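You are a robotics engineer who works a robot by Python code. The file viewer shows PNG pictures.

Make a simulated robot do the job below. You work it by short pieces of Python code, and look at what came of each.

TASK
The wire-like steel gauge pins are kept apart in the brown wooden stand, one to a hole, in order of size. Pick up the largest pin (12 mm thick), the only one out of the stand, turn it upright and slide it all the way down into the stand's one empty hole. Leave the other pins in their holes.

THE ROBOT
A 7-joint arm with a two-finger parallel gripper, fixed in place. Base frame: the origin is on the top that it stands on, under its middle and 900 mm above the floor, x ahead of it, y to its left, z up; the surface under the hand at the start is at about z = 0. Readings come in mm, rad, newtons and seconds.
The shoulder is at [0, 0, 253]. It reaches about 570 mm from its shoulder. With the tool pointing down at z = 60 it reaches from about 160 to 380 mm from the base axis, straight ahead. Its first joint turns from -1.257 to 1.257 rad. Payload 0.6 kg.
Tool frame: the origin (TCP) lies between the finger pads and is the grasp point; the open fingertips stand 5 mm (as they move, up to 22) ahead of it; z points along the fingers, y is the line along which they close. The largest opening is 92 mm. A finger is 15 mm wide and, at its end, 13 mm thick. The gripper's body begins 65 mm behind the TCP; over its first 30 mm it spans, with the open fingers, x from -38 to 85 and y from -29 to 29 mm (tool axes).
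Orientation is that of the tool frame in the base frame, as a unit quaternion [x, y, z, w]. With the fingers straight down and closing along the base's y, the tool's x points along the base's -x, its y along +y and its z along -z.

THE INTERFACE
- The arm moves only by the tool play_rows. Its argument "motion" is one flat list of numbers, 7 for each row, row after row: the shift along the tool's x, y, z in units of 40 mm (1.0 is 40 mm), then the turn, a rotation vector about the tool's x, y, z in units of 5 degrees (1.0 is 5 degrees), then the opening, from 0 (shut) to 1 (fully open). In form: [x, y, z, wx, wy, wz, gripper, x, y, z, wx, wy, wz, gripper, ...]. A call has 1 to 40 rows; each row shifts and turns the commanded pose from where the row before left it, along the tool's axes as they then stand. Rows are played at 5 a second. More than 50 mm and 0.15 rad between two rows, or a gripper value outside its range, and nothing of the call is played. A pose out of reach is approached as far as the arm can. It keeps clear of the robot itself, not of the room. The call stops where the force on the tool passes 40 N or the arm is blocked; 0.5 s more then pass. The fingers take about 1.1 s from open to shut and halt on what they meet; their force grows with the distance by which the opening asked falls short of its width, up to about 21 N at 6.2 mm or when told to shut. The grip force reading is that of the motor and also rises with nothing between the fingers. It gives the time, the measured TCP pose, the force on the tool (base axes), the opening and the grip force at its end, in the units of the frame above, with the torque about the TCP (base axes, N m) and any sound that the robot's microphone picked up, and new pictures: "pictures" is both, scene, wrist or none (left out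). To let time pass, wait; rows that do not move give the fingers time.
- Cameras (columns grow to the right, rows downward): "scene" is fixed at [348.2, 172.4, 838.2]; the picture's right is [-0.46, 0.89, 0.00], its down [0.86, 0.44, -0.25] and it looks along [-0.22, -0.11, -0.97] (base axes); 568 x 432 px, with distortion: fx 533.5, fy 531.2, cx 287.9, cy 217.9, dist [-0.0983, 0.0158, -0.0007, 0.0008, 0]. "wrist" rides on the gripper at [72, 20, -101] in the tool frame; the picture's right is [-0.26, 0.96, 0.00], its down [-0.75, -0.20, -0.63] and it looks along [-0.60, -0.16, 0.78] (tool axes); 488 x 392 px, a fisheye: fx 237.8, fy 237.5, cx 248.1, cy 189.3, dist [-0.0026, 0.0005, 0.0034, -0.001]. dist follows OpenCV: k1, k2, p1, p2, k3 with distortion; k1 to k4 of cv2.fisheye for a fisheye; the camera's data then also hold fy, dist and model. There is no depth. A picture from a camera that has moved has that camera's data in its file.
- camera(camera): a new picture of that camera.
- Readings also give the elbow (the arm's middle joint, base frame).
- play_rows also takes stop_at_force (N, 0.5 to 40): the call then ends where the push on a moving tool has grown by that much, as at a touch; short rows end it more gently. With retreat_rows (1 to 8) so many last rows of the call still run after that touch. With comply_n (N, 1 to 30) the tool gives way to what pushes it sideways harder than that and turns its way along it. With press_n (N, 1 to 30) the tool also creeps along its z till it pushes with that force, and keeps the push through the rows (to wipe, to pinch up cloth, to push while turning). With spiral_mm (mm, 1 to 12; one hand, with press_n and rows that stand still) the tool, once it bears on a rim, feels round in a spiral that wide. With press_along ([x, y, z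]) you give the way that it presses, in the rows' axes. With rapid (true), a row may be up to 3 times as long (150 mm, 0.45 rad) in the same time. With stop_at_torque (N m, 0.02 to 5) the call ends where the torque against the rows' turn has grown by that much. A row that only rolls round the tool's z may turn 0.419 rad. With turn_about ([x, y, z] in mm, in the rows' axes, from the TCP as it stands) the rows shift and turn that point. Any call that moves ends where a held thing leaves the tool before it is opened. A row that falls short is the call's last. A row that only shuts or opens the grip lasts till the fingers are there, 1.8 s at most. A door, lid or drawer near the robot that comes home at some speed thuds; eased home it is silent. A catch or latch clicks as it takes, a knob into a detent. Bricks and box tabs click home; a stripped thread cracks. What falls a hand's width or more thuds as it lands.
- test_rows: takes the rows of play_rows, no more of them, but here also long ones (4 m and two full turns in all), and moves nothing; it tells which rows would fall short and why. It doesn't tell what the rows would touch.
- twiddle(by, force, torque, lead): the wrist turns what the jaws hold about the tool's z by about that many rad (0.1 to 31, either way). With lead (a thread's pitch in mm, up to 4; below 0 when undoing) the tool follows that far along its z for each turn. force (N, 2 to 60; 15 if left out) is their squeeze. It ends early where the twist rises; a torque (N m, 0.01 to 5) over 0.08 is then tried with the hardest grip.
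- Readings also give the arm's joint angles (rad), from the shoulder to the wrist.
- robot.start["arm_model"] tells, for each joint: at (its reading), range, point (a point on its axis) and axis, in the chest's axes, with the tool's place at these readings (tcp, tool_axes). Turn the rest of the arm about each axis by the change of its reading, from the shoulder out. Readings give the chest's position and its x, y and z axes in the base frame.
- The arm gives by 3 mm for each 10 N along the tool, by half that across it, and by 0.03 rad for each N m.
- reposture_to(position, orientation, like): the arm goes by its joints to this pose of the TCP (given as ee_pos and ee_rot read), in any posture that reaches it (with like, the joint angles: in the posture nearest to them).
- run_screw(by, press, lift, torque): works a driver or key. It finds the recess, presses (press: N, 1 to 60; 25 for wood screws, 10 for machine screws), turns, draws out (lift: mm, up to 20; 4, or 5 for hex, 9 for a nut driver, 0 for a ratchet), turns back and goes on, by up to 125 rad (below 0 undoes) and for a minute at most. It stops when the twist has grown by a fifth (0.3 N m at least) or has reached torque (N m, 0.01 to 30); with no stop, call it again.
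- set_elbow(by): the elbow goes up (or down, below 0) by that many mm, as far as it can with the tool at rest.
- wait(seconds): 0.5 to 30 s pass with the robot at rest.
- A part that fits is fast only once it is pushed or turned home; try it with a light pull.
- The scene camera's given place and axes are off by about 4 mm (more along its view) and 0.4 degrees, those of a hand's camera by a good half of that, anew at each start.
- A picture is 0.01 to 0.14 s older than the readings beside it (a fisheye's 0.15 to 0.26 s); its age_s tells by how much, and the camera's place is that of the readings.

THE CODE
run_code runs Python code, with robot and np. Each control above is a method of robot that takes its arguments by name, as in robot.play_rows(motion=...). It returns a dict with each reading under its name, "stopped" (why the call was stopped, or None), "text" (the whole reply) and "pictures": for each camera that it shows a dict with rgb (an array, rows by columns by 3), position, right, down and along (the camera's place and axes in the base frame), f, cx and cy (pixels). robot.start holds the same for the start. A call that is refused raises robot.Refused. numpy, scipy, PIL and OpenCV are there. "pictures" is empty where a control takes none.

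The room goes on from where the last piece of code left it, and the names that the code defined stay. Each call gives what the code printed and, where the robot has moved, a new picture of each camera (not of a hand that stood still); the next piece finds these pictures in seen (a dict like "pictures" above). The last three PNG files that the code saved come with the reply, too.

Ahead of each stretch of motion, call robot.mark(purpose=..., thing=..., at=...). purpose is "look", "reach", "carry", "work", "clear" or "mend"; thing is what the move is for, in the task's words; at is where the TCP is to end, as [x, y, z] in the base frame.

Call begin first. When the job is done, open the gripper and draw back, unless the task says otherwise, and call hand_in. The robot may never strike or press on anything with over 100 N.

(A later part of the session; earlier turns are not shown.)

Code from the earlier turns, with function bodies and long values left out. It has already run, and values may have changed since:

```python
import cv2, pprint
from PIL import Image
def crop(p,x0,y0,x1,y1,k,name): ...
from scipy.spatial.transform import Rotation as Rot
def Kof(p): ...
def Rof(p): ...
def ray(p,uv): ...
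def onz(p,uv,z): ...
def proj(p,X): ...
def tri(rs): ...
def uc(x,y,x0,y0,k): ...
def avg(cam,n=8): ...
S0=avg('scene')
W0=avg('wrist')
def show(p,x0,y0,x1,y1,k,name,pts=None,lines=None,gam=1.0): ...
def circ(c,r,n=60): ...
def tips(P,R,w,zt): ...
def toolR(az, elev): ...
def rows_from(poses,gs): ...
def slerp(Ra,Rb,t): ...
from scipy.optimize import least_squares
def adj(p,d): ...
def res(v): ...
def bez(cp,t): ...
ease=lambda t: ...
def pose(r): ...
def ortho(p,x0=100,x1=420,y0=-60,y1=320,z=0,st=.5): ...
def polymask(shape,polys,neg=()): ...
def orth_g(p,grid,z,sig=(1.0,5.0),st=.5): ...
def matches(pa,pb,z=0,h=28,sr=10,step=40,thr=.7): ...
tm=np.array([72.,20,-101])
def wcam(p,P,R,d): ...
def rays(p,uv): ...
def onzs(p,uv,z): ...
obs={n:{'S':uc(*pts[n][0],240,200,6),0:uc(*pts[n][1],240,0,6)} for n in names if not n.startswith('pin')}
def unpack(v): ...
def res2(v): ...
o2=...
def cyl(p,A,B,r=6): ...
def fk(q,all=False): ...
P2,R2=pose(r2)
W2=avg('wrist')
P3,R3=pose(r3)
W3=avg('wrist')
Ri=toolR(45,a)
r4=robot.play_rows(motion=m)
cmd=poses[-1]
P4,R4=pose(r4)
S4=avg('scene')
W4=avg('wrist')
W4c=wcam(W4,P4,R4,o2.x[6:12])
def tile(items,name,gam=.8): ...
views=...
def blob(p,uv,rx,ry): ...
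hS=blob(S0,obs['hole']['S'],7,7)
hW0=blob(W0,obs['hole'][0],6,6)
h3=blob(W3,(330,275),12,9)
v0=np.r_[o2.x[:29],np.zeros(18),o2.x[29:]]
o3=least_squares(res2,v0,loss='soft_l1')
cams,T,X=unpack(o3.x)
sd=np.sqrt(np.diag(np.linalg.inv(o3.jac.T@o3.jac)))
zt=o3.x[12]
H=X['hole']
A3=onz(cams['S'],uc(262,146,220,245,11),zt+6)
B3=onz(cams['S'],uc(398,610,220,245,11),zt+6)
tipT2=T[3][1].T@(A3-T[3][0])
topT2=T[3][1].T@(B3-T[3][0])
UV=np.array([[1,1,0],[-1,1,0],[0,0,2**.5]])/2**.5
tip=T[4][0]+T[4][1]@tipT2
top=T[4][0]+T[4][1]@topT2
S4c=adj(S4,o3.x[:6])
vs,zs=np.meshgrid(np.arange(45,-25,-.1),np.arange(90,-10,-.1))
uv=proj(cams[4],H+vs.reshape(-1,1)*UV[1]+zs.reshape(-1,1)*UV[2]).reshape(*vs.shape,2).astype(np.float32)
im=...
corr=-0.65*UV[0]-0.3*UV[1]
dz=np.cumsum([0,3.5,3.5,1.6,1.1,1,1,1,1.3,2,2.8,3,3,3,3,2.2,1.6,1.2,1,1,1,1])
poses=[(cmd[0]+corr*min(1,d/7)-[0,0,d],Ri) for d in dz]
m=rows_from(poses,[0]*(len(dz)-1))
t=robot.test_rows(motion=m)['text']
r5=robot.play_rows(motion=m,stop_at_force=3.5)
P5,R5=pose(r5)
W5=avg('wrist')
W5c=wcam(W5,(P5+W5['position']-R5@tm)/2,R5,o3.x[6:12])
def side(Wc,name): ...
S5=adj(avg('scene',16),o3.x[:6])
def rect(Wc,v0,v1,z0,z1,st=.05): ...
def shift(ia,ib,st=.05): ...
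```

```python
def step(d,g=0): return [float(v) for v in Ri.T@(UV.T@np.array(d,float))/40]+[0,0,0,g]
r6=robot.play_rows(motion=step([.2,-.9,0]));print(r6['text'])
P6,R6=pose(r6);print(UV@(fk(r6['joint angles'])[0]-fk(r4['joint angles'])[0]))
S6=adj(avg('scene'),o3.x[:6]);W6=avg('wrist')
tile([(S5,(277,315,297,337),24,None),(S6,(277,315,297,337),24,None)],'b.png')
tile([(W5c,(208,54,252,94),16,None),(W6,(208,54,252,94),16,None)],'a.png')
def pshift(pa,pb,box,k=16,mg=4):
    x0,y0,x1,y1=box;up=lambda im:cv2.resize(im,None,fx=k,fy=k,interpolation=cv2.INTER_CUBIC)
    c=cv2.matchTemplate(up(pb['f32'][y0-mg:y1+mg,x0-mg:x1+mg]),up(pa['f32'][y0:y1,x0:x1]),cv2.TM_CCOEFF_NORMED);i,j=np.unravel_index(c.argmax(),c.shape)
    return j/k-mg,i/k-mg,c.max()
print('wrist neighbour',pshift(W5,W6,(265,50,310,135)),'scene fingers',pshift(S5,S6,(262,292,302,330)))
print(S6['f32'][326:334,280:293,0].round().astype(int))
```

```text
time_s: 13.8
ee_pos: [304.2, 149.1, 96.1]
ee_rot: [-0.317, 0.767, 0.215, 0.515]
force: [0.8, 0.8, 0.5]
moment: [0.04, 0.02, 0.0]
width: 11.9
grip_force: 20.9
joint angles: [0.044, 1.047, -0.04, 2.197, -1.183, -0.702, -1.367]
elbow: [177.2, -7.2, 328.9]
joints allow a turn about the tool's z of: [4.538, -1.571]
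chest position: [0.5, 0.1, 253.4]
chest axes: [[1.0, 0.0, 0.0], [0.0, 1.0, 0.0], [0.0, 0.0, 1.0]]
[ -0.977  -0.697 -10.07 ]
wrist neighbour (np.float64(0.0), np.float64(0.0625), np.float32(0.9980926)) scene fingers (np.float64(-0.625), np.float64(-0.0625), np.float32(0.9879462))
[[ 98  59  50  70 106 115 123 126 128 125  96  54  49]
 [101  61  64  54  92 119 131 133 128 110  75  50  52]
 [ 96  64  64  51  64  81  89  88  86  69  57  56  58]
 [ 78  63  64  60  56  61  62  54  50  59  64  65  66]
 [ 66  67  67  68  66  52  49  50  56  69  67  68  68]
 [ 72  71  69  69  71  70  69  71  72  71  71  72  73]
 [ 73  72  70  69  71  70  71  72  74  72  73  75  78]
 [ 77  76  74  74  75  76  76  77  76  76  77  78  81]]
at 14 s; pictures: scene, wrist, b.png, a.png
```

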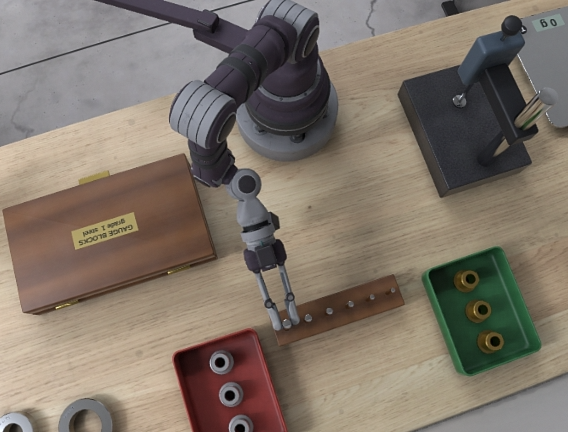

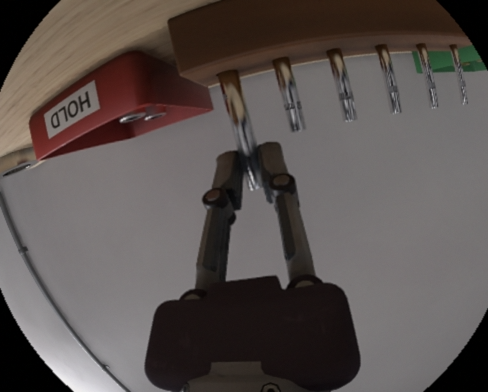

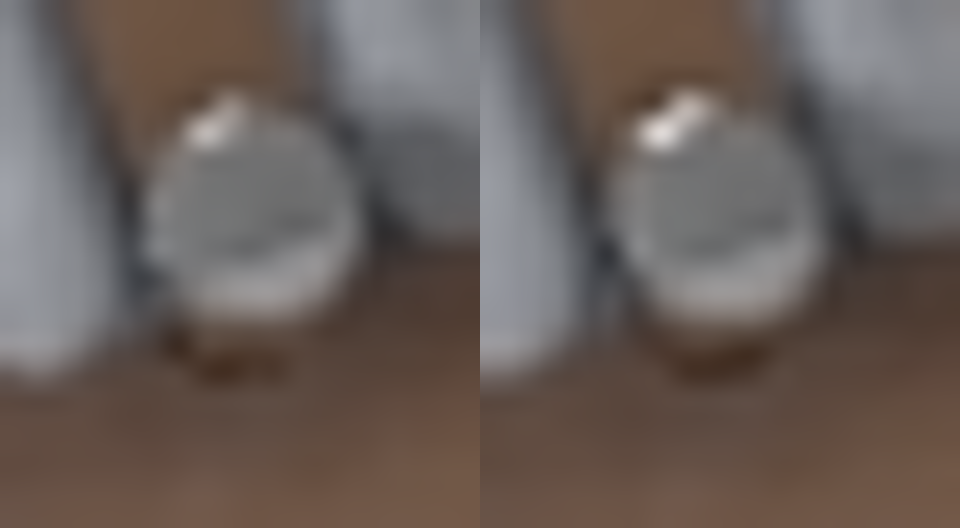

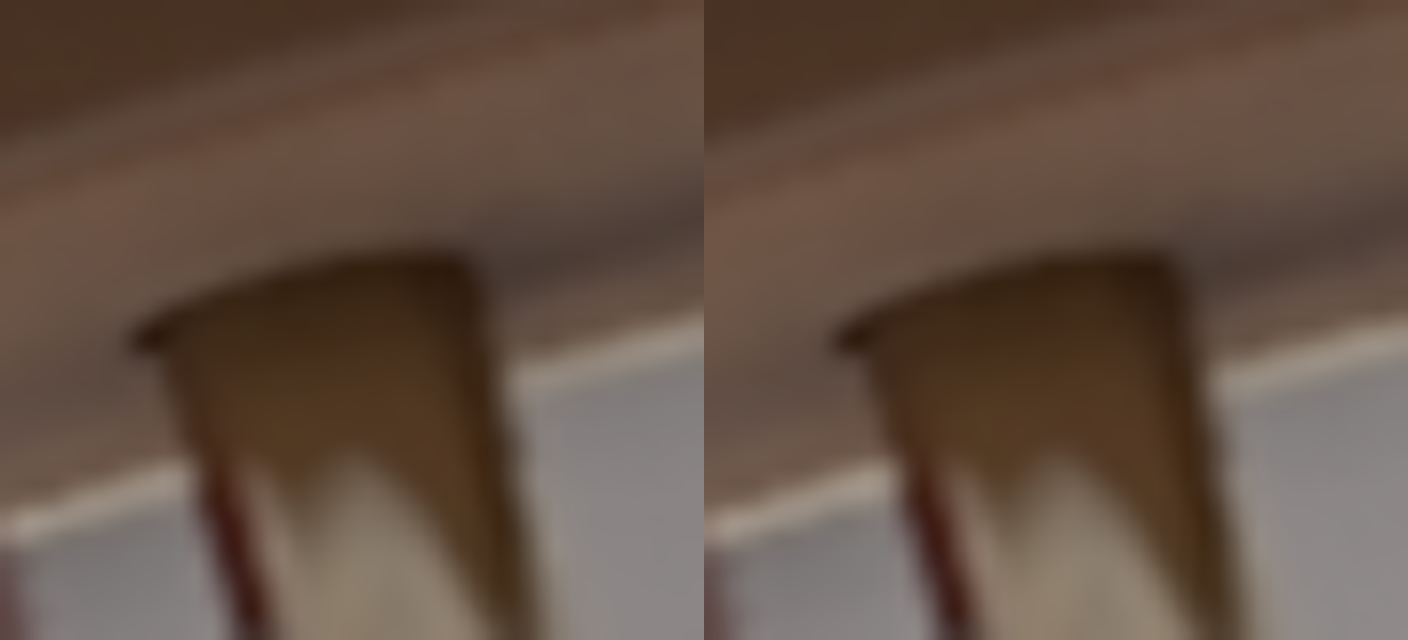

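```python
W6b=avg('wrist');S6b=avg('scene');print(W6['age_s'],W6b['age_s'],S6['age_s'],S6b['age_s'])
print('wrist neighbour',pshift(W5,W6b,(265,50,310,135)),pshift(W5,W6b,(160,20,210,120)),'scene fingers',pshift(S5,S6b,(262,292,302,330)),pshift(S5,S6b,(240,210,285,270)))
tile([(W5c,(208,54,252,94),16,None),(W6b,(208,54,252,94),16,None)],'a.png')
```

```text
0.236 0.236 0.035 0.035
wrist neighbour (np.float64(0.0), np.float64(0.0625), np.float32(0.9981089)) (np.float64(0.0625), np.float64(0.0), np.float32(0.9995618)) scene fingers (np.float64(-0.625), np.float64(-0.0625), np.float32(0.98797226)) (np.float64(-0.625), np.float64(0.0), np.float32(0.99642783))
at 14 s; pictures: a.png
```

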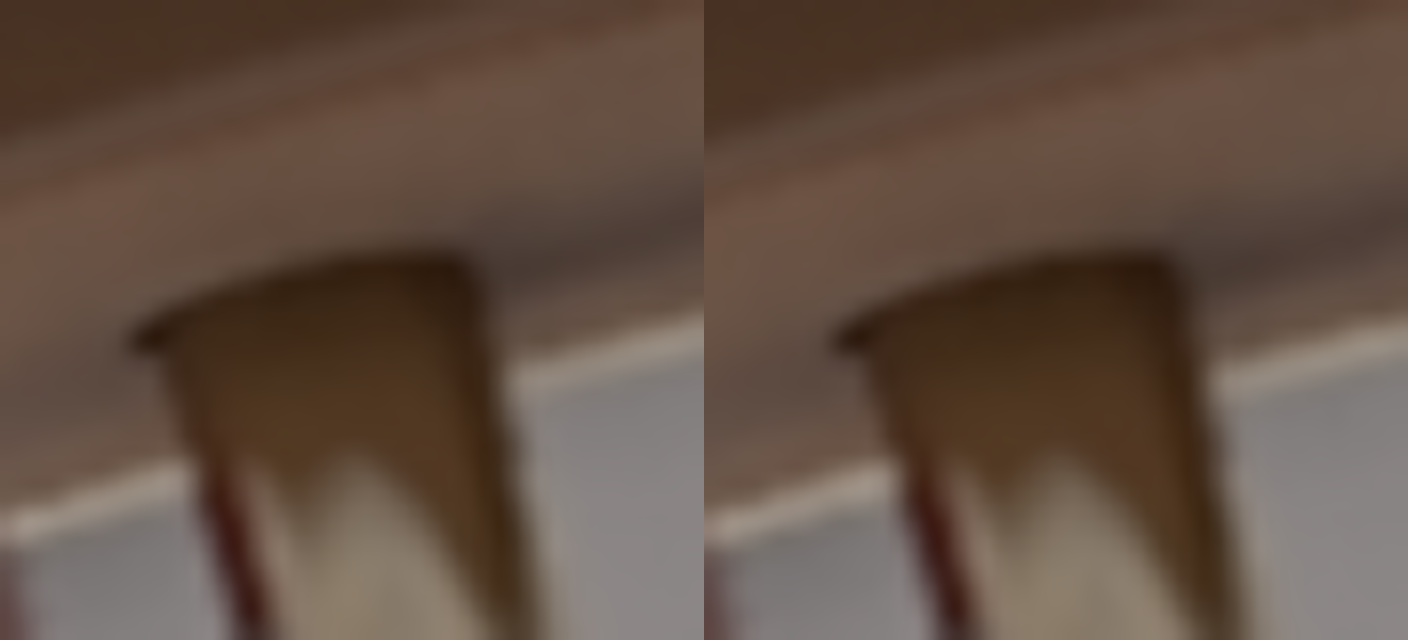

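```python
r=robot.wait(seconds=0.5);print(r['text'])
W6b=avg('wrist');S6b=avg('scene')
print('wrist neighbour',pshift(W5,W6b,(265,50,310,135)),pshift(W5,W6b,(160,20,210,120)),'scene fingers',pshift(S5,S6b,(262,292,302,330)),pshift(S5,S6b,(240,210,285,270)))
tile([(W5c,(208,54,252,94),16,None),(W6b,(208,54,252,94),16,None)],'a.png')
tile([(S5,(277,315,297,337),24,None),(S6b,(277,315,297,337),24,None)],'b.png')
print(S6b['f32'][326:334,280:293,0].round().astype(int))
```

```text
time_s: 14.3
ee_pos: [304.3, 149.0, 96.1]
ee_rot: [-0.316, 0.767, 0.214, 0.515]
force: [0.2, 0.8, 0.1]
mean force: [0.18, 0.53, -0.07]
moment: [0.01, -0.01, 0.02]
width: 11.9
grip_force: 20.8
joint angles: [0.044, 1.047, -0.04, 2.197, -1.183, -0.702, -1.367]
elbow: [177.2, -7.2, 328.9]
chest position: [0.5, 0.1, 253.4]
chest axes: [[1.0, 0.0, 0.0], [0.0, 1.0, 0.0], [0.0, 0.0, 1.0]]
wrist neighbour (np.float64(1.5), np.float64(-0.1875), np.float32(0.9913219)) (np.float64(1.625), np.float64(-0.25), np.float32(0.99481523)) scene fingers (np.float64(-0.75), np.float64(-0.0625), np.float32(0.9882959)) (np.float64(-0.75), np.float64(0.0), np.float32(0.9966107))
[[ 95  50  69 113 112 117 124 127 128 124  82  46  50]
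 [ 99  54  64  70 106 126 132 134 119  86  55  49  54]
 [ 93  63  66  55  73  86  88  88  77  53  50  59  60]
 [ 75  63  64  63  61  64  62  55  48  54  64  65  67]
 [ 67  68  68  68  66  56  48  50  57  69  69  68  68]
 [ 73  72  71  70  72  70  69  72  73  72  71  72  73]
 [ 75  74  71  70  73  72  71  72  73  73  74  76  78]
 [ 77  76  75  74  76  77  77  77  76  77  77  79  80]]
at 14 s; pictures: scene, wrist, a.png, b.png
```

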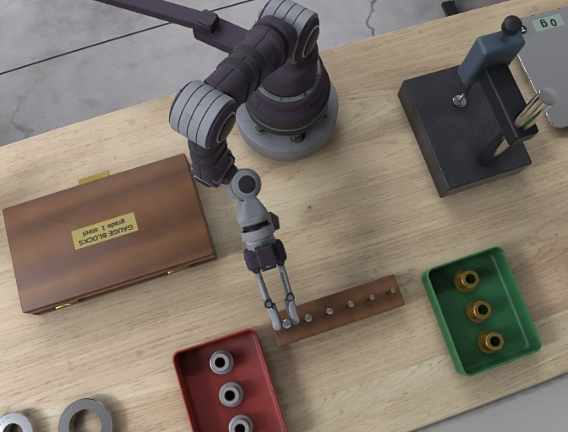

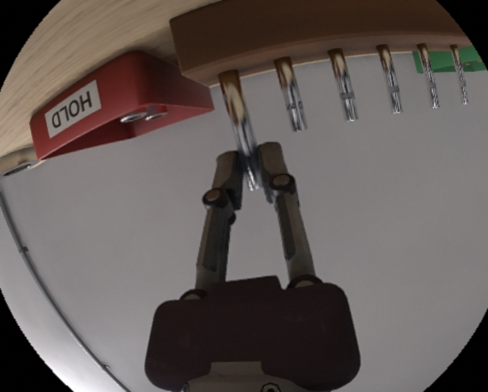

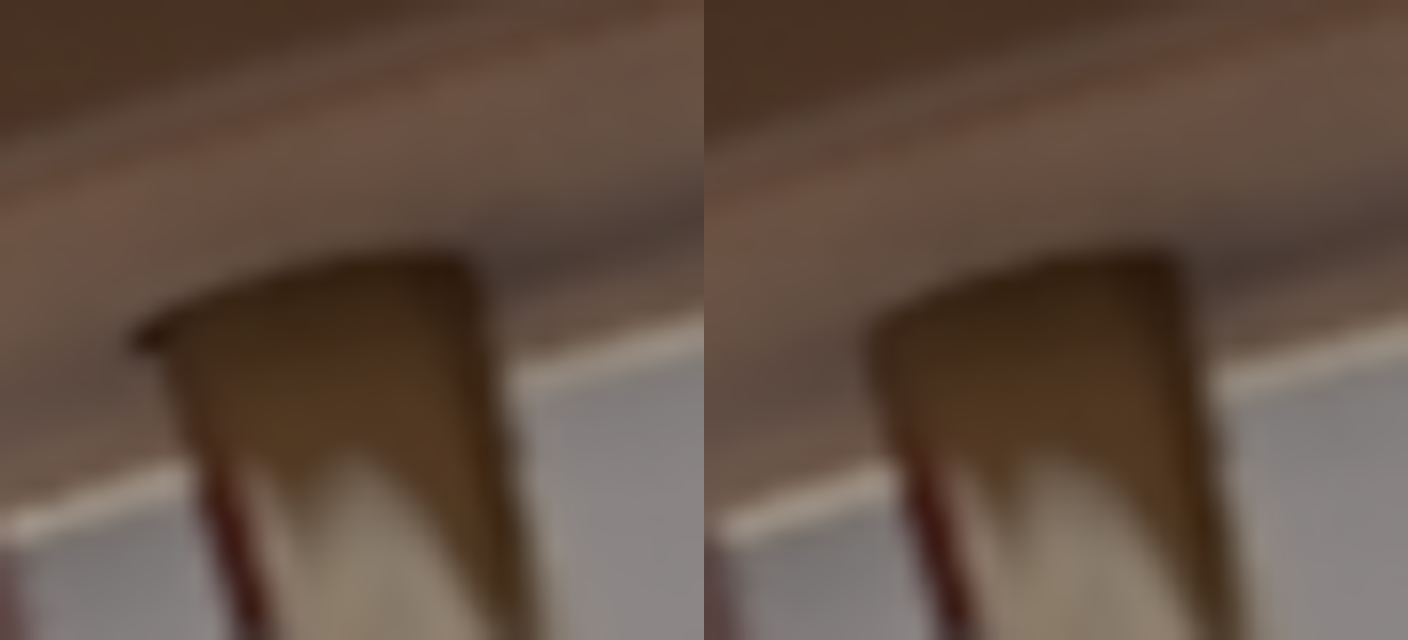

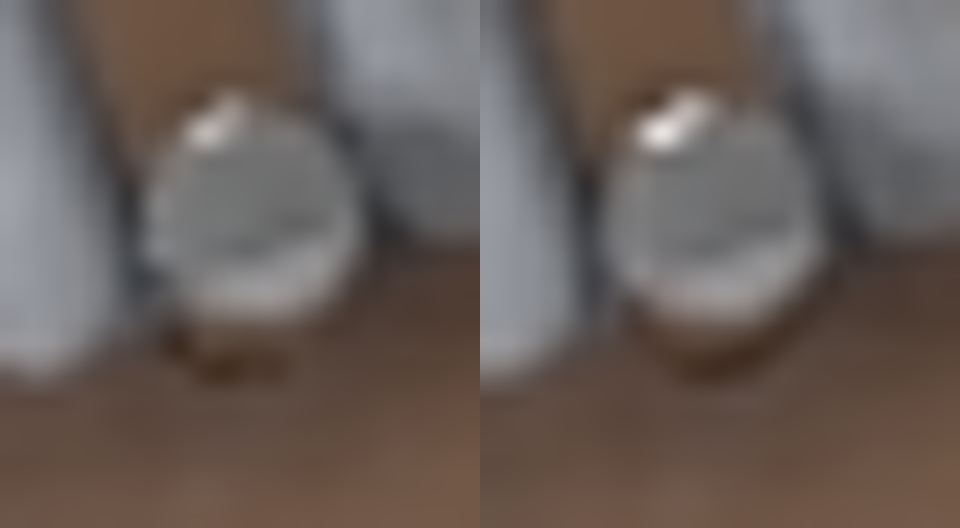

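```python
m=step([.4,.05,0])
for d in[.6,1,1.3,2,2.8,3,3,3,3,2.2,1.6,1.2,1,1,1,1,1,1]: m+=step([0,0,-d])
r7=robot.play_rows(motion=m,stop_at_force=5);print(r7['text'])
P7,R7=pose(r7);print(UV@(fk(r7['joint angles'])[0]-fk(r6['joint angles'])[0]))
S7=adj(avg('scene'),o3.x[:6]);W7=avg('wrist');W7c=wcam(W7,(P7+W7['position']-R7@tm)/2,R7,o3.x[6:12])
side(W7c,'a.png');show(S7,250,285,340,360,12,'b.png')
```

```text
time_s: 18.6
ee_pos: [304.5, 150.5, 68.3]
ee_rot: [-0.315, 0.767, 0.214, 0.516]
force: [-0.1, 0.4, 0.0]
moment: [0.02, -0.02, -0.05]
width: 11.9
grip_force: 21.3
joint angles: [0.058, 1.208, -0.024, 2.098, -1.222, -0.723, -1.445]
elbow: [184.6, -12.3, 297.9]
joints allow a turn about the tool's z of: [5.061, -1.571]
chest position: [0.5, 0.1, 253.4]
chest axes: [[1.0, 0.0, 0.0], [0.0, 1.0, 0.0], [0.0, 0.0, 1.0]]
stopped in row 19: the force on the tool changed by as much as was asked; the commanded pose now lies on the row's line, as far along as the tool got
[  0.616   0.478 -26.997]
at 19 s; pictures: scene, wrist, a.png, b.png
```

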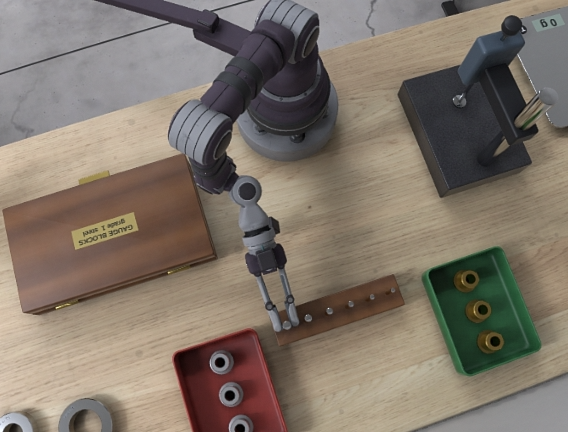

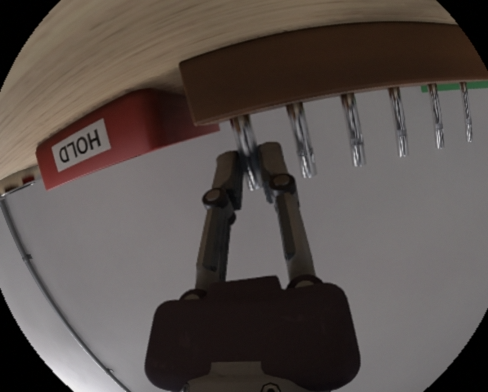

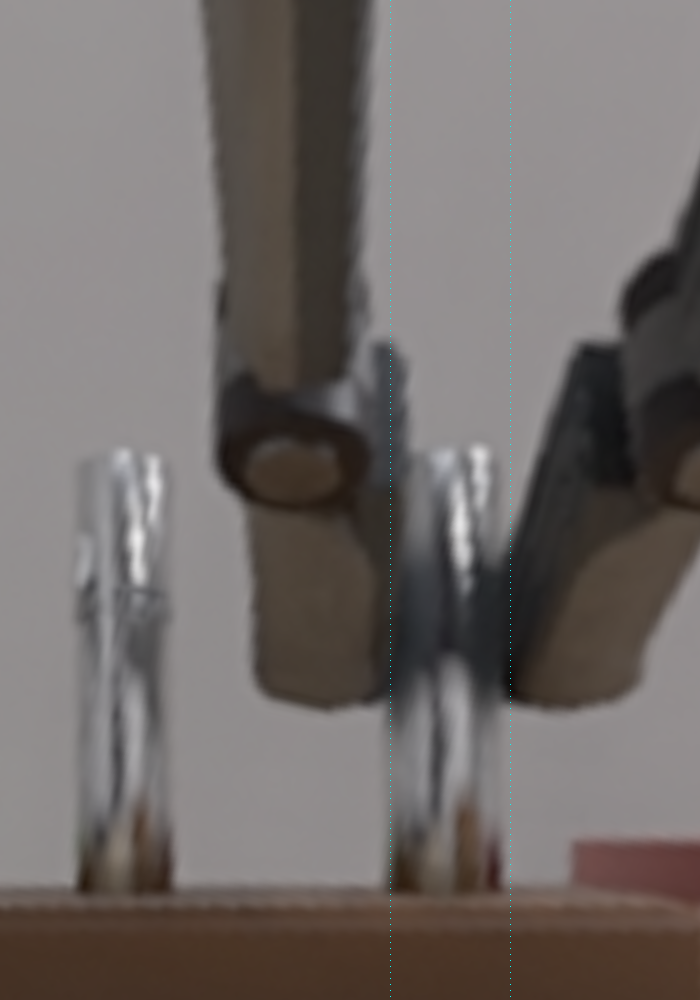

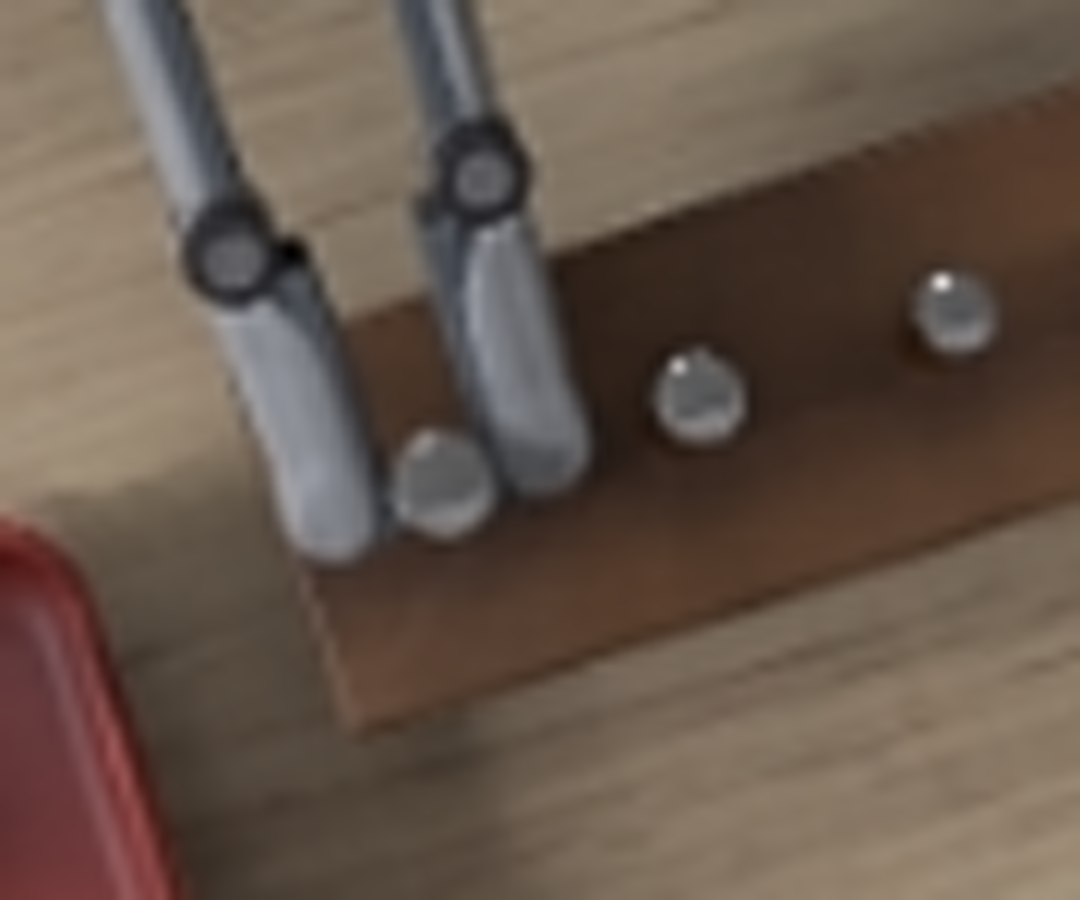

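```python
g=20/92
Pe=P7-35*UV[0]+[0,0,75]
N=8;ts=ease(np.arange(N+1)/N)
poses=[(bez([P7,P7-24*UV[0]+[0,0,22],Pe],t),Ri) for t in ts]
m=[0,0,0,0,0,0,g]+rows_from(poses,[g]*N);t=robot.test_rows(motion=m)['text'];print(t)
assert 'every row' in t
robot.mark(purpose='clear',thing='largest gauge pin in the stand',at=[float(v) for v in Pe])
r8=robot.play_rows(motion=m);print(r8['text'])
P8,R8=pose(r8)
S8=adj(avg('scene'),o3.x[:6]);W8=avg('wrist');W8c=wcam(W8,(P8+W8['position']-R8@tm)/2,R8,o3.x[6:12])
im=rect(W8c,185,-30,65,-25,.15);im=(255*(np.clip(im,0,255)/255)**.75).astype(np.uint8);im[int((65-44)/.15),::6]=(0,255,255);Image.fromarray(im).save('a.png')
tile([(cams['S'],(255,262,415,358),5,None),(S8,(255,262,415,358),5,None)],'b.png',1)
print('stand',pshift(S0,S8,(340,268,410,325)),'red tray',pshift(S0,S8,(170,340,262,420)),'box',pshift(S0,S8,(10,240,150,318)))
```

```text
every row is in reach
time_s: 21.3
ee_pos: [279.3, 125.9, 143.4]
ee_rot: [-0.316, 0.767, 0.213, 0.515]
force: [0.9, -0.3, -0.4]
moment: [0.02, -0.01, 0.0]
width: 20.0
grip_force: 0.1
joint angles: [0.26, 0.763, 0.016, 2.485, -1.173, -0.538, -1.459]
elbow: [144.2, -36.6, 373.2]
joints allow a turn about the tool's z of: [4.363, -1.396]
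chest position: [0.5, 0.1, 253.4]
chest axes: [[1.0, 0.0, 0.0], [0.0, 1.0, 0.0], [0.0, 0.0, 1.0]]
stand (np.float64(-0.0625), np.float64(-0.0625), np.float32(0.9913417)) red tray (np.float64(0.0), np.float64(0.0), np.float32(0.9984938)) box (np.float64(0.0), np.float64(0.0), np.float32(0.9997302))
at 21 s; pictures: scene, wrist, a.png, b.png
```

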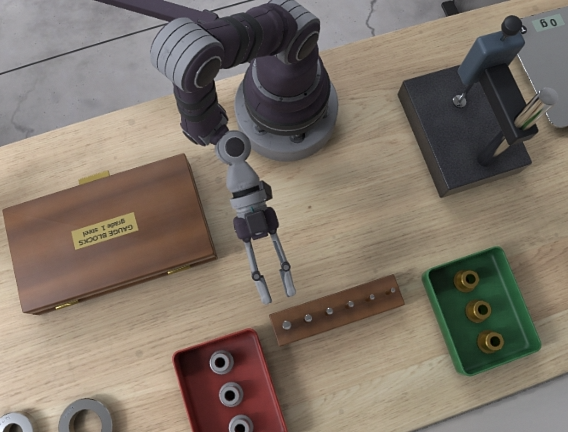

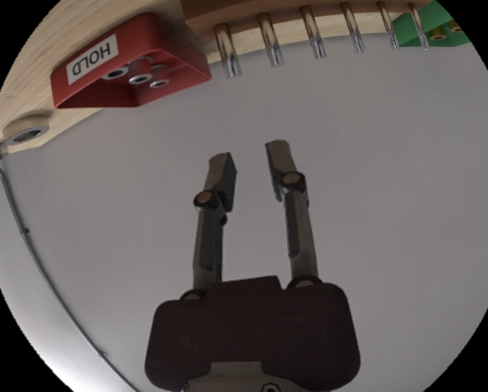

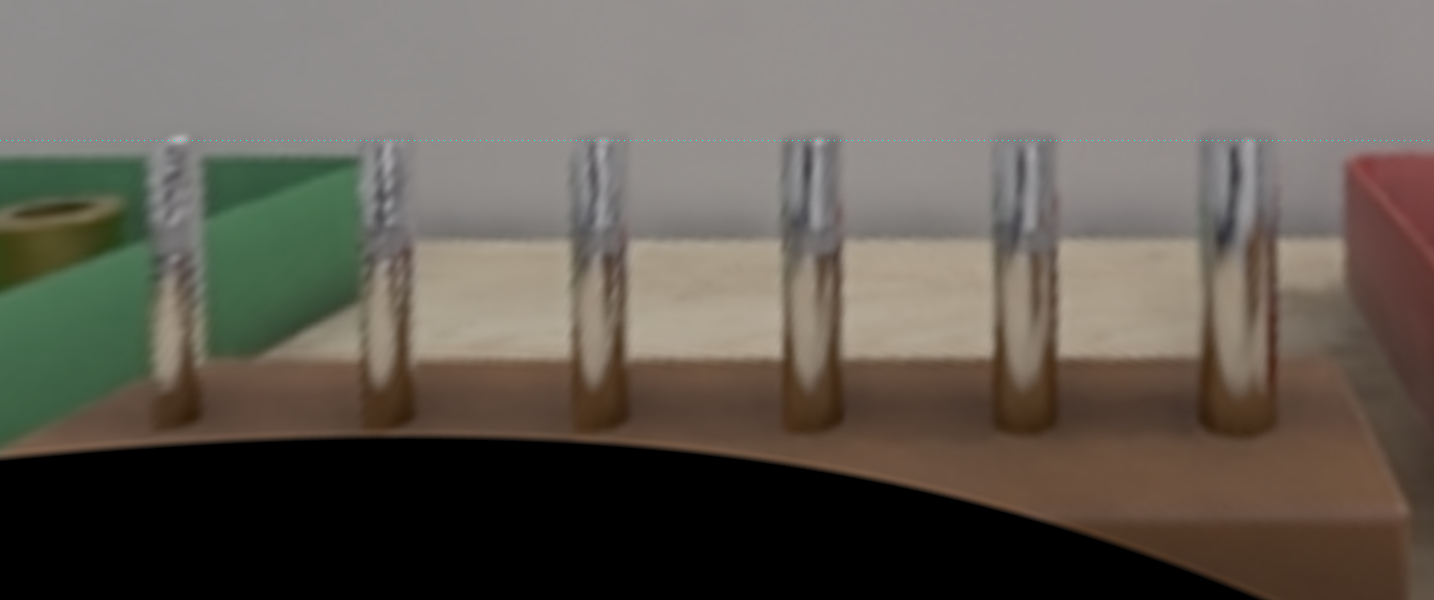

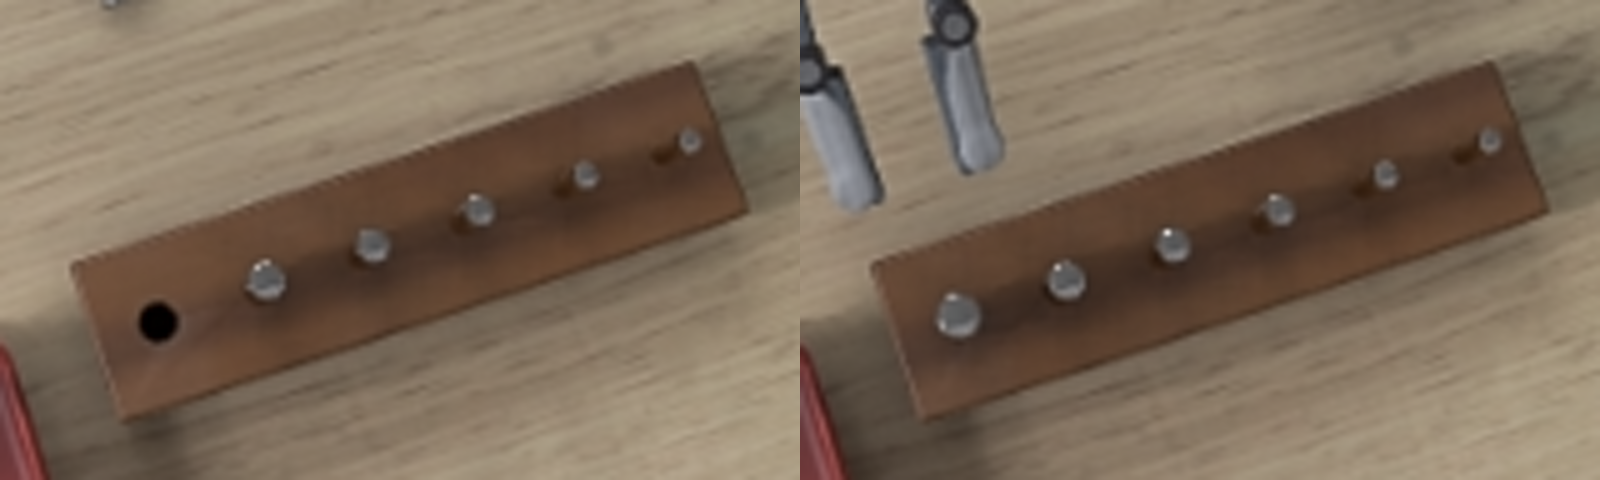

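Request:
hand_in()

```text
Handed in.
```

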